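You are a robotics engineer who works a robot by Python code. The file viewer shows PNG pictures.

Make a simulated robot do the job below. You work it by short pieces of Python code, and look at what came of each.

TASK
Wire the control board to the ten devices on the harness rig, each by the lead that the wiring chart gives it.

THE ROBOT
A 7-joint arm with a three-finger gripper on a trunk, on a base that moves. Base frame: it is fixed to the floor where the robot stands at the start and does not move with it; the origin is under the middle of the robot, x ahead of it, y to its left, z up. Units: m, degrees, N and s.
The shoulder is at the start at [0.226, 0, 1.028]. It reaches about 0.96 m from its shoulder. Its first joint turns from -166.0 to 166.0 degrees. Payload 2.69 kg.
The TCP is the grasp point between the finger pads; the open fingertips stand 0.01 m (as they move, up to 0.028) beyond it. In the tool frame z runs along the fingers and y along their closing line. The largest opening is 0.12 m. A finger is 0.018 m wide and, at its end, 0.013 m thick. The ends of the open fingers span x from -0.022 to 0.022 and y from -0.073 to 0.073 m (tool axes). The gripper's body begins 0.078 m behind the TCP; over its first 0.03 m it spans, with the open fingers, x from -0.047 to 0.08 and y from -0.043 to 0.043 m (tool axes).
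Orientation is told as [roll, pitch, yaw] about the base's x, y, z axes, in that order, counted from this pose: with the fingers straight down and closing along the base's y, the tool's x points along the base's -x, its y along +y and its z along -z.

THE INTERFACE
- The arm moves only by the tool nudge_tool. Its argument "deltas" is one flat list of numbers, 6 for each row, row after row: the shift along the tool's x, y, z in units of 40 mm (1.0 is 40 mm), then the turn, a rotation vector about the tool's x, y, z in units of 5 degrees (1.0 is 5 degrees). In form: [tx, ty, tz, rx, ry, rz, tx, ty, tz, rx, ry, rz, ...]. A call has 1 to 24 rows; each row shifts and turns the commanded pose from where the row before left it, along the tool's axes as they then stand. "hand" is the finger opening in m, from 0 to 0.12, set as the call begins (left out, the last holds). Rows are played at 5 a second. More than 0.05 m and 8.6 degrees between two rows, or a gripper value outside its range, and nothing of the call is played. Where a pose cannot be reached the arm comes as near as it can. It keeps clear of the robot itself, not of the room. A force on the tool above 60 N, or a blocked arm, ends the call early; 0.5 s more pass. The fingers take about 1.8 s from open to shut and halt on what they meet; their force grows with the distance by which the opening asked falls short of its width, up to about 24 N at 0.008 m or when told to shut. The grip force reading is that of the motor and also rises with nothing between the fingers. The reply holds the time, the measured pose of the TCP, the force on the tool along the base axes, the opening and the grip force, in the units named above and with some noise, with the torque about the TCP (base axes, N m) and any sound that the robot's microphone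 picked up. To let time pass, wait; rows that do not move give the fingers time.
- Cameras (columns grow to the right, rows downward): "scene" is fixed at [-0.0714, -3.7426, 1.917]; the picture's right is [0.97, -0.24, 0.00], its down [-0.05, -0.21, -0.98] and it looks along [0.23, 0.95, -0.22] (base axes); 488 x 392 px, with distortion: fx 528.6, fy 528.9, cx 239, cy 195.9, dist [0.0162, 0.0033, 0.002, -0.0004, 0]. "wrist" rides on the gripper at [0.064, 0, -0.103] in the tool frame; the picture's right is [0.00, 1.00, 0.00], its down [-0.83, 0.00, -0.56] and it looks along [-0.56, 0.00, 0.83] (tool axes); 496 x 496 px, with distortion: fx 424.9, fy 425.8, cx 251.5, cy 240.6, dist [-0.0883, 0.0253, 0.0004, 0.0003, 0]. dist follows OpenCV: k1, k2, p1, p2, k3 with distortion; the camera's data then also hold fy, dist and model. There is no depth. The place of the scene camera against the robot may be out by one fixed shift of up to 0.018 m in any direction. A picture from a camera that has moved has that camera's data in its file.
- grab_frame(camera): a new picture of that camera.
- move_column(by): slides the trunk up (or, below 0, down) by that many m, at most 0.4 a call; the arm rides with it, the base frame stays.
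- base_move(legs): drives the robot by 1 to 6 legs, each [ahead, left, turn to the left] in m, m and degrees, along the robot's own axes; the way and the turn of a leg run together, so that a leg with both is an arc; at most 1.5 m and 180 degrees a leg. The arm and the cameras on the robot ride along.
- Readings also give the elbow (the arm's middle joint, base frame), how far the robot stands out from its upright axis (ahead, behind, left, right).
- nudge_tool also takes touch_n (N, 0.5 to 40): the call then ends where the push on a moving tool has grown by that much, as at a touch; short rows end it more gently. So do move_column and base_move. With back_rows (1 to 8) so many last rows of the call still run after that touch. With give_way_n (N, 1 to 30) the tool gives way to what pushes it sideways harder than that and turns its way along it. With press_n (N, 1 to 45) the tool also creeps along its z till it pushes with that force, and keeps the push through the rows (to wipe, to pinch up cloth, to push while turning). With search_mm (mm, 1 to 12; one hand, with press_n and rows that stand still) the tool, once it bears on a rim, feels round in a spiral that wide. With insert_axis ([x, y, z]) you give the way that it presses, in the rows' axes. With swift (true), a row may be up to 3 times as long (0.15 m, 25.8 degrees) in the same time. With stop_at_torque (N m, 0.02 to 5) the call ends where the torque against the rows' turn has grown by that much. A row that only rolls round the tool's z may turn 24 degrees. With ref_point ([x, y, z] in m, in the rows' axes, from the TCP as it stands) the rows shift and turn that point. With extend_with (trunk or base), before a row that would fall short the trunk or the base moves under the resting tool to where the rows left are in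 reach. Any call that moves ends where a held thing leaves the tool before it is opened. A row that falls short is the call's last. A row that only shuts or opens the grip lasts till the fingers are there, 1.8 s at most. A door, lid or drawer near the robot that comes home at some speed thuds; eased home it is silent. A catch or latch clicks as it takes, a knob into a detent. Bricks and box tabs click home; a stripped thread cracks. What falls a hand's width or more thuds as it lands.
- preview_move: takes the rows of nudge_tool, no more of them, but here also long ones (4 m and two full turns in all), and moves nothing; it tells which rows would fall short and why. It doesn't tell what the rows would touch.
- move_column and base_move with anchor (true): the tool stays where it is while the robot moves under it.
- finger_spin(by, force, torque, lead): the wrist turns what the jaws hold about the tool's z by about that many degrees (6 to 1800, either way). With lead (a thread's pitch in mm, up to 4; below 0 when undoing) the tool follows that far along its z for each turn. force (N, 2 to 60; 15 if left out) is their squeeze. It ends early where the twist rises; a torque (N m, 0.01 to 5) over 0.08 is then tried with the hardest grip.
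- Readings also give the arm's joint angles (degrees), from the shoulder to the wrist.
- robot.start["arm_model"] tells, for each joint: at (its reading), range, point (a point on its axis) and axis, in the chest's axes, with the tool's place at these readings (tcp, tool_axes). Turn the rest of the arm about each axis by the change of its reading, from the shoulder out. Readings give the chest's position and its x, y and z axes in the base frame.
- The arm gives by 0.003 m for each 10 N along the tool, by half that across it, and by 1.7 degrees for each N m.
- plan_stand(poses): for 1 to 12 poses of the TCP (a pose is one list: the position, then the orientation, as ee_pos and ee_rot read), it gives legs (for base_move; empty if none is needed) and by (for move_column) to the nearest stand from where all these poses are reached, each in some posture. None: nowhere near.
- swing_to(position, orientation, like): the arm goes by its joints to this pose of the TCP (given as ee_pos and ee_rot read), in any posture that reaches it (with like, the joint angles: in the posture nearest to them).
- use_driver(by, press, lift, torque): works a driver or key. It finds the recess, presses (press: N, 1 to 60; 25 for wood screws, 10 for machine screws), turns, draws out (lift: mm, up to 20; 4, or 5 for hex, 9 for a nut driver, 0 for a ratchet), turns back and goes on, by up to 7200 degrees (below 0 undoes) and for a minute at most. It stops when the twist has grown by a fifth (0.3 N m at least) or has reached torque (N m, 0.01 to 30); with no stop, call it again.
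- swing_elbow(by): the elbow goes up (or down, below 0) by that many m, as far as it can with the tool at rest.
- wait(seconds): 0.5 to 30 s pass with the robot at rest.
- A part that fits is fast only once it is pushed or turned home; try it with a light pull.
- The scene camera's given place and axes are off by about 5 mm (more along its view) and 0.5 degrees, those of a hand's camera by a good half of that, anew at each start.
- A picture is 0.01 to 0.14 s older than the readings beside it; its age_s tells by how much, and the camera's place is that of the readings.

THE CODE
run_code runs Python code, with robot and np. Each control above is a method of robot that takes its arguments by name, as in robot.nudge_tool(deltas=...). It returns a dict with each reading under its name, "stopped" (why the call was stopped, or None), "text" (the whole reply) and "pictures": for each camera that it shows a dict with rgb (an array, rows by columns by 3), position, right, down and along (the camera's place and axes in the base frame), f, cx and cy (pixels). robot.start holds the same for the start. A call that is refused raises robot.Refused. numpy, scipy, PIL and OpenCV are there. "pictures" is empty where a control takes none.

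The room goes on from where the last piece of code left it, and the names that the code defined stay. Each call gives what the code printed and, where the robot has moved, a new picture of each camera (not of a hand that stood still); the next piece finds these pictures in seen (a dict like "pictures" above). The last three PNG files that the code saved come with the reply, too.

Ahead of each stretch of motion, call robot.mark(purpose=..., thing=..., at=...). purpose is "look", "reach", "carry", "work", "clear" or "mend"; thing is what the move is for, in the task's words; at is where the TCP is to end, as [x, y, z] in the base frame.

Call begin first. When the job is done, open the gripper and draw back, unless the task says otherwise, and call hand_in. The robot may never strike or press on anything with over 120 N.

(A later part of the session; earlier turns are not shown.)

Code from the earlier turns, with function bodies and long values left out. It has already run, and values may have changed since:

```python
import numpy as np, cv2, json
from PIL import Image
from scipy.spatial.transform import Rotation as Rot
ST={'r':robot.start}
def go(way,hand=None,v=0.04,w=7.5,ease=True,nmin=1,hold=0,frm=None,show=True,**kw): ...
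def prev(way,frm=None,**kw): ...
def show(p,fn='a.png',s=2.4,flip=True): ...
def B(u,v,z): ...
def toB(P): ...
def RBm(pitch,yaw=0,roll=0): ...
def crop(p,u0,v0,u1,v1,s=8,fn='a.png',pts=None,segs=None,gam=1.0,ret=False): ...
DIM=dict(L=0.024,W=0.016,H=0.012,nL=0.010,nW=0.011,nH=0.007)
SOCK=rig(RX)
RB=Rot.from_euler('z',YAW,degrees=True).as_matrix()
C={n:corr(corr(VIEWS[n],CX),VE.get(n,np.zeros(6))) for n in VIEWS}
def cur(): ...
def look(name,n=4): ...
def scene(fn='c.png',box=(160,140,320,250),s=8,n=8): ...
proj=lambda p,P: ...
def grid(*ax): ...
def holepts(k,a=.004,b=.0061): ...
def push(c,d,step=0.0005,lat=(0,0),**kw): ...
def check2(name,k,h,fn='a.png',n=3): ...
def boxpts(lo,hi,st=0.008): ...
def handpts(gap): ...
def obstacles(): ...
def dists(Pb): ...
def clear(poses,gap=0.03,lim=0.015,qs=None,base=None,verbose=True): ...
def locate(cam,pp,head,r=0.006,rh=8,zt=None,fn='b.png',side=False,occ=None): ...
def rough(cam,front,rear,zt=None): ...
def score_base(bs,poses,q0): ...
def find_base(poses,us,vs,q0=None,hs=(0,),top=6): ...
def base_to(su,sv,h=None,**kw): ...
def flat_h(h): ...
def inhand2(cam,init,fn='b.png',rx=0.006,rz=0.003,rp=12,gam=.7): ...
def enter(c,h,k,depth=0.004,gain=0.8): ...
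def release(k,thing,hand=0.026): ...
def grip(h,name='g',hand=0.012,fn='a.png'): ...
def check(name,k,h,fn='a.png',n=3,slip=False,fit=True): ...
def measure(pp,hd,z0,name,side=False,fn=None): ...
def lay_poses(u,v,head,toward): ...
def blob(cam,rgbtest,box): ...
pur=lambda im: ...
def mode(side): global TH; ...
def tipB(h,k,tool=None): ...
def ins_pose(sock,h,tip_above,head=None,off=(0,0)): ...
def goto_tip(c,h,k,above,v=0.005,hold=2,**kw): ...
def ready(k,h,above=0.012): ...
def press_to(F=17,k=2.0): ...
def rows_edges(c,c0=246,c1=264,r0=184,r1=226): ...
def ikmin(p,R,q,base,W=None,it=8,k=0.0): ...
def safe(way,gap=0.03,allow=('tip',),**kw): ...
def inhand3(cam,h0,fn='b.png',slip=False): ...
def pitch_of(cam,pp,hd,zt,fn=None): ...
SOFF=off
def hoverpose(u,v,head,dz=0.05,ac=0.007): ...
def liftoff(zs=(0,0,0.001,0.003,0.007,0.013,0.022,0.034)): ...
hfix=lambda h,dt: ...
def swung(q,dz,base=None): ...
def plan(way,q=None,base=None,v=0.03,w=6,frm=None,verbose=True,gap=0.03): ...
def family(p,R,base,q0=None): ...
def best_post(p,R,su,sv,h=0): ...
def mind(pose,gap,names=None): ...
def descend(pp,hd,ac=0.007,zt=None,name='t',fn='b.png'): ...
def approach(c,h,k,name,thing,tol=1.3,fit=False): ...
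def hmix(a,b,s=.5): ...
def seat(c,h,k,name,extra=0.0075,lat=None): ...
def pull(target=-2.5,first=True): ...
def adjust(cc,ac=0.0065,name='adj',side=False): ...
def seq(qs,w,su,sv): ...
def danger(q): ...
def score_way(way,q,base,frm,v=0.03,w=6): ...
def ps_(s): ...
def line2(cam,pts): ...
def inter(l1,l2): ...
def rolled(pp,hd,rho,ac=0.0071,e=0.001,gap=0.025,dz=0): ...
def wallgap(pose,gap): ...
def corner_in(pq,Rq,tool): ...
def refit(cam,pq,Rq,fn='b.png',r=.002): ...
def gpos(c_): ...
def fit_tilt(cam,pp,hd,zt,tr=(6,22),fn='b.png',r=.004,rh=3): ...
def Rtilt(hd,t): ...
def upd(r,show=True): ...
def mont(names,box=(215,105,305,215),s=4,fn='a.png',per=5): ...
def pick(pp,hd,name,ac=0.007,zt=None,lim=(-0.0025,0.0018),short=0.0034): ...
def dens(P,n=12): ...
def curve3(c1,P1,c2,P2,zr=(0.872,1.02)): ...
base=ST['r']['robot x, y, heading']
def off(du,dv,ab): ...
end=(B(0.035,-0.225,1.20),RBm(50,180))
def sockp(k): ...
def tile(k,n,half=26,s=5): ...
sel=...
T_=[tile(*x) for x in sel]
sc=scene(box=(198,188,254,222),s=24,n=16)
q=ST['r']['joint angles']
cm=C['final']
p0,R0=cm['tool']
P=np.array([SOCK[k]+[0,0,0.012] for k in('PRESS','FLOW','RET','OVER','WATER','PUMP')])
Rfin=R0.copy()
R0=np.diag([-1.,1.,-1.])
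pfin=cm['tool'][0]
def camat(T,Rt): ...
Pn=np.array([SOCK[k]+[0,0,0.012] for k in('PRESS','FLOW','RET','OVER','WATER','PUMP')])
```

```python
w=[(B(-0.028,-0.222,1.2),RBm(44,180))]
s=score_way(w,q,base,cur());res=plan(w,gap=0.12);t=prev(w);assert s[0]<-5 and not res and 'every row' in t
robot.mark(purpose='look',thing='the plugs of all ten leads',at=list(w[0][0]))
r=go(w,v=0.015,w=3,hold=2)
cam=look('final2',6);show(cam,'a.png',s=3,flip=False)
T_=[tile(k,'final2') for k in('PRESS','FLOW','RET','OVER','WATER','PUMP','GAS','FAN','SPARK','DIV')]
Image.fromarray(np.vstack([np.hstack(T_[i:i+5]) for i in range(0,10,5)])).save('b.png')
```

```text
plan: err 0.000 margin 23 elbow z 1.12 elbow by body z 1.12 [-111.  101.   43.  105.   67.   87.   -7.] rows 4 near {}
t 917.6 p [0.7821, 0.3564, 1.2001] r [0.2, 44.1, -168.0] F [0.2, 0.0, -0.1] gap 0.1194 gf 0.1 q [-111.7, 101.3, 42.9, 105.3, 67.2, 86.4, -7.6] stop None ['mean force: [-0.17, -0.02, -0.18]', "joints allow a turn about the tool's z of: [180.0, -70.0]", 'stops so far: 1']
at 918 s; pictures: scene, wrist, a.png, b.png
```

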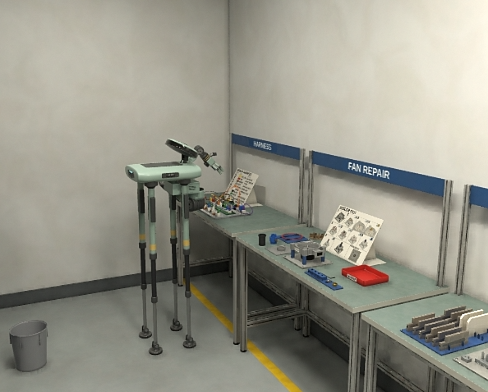

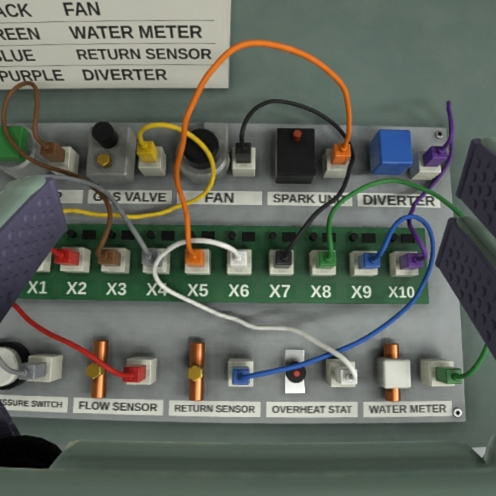

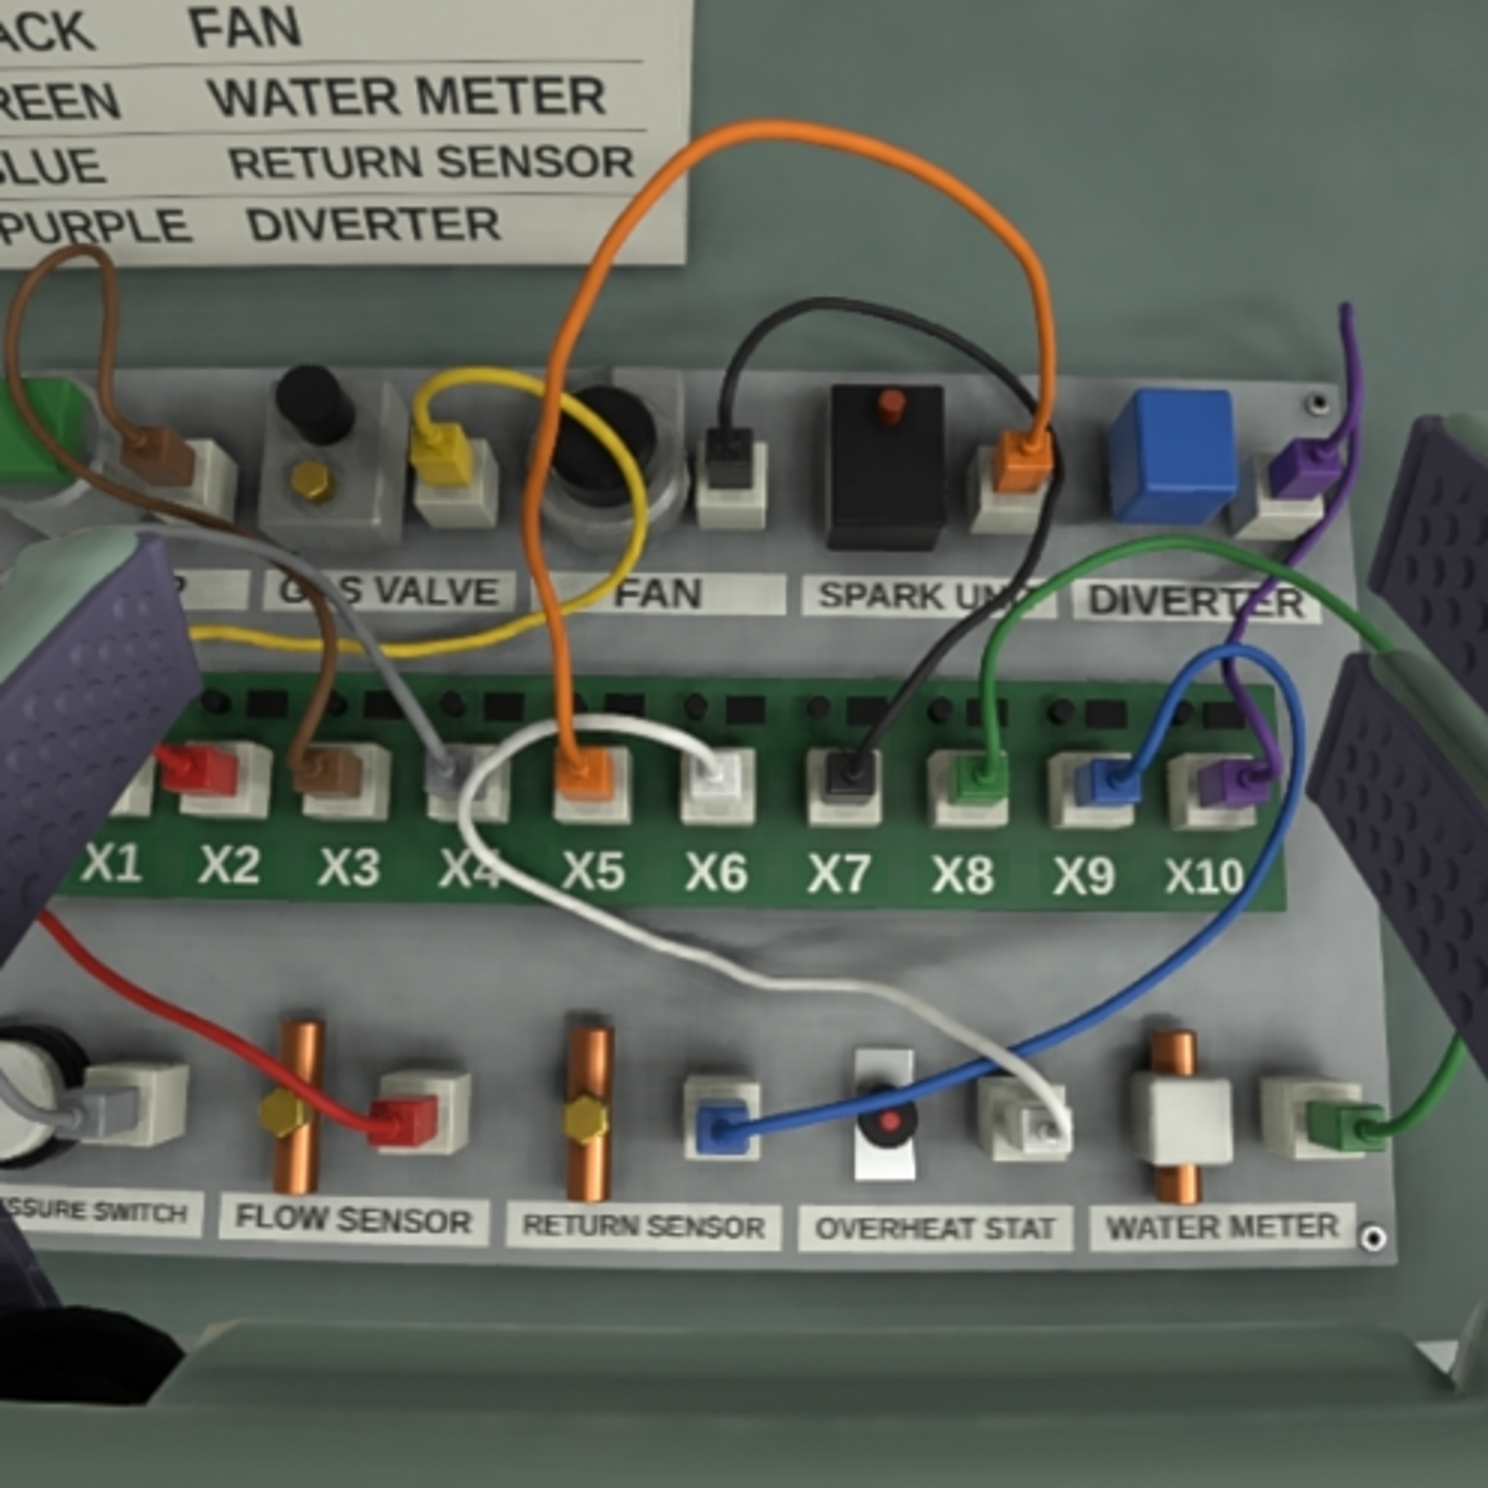

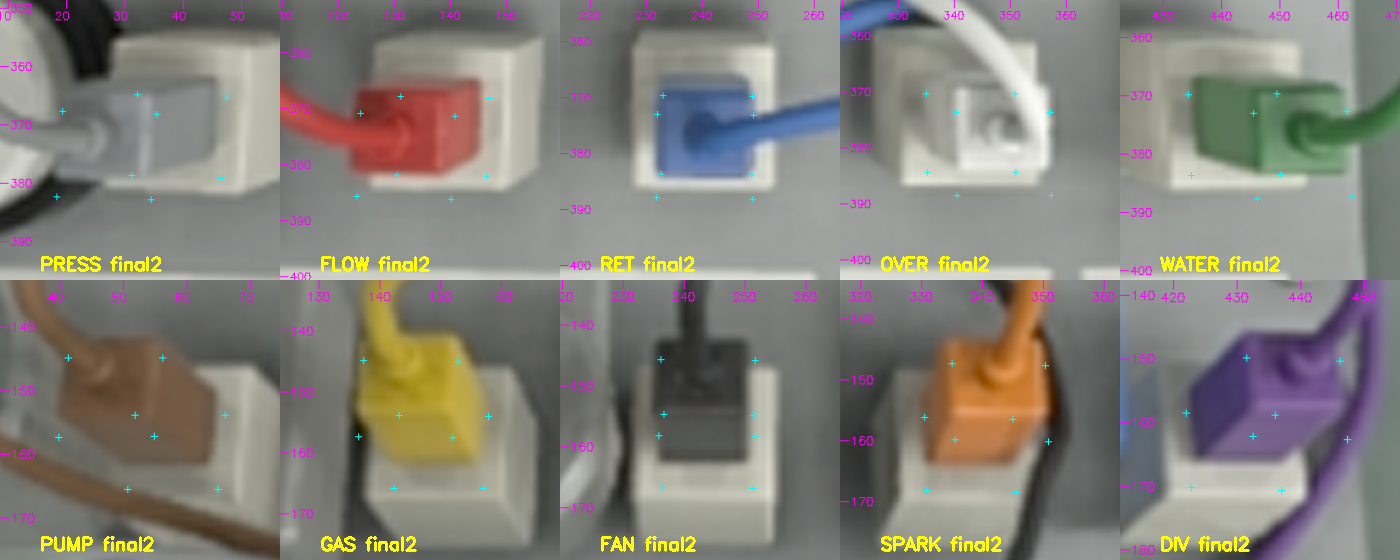

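Request:
hand_in()

```text
Handed in.
```

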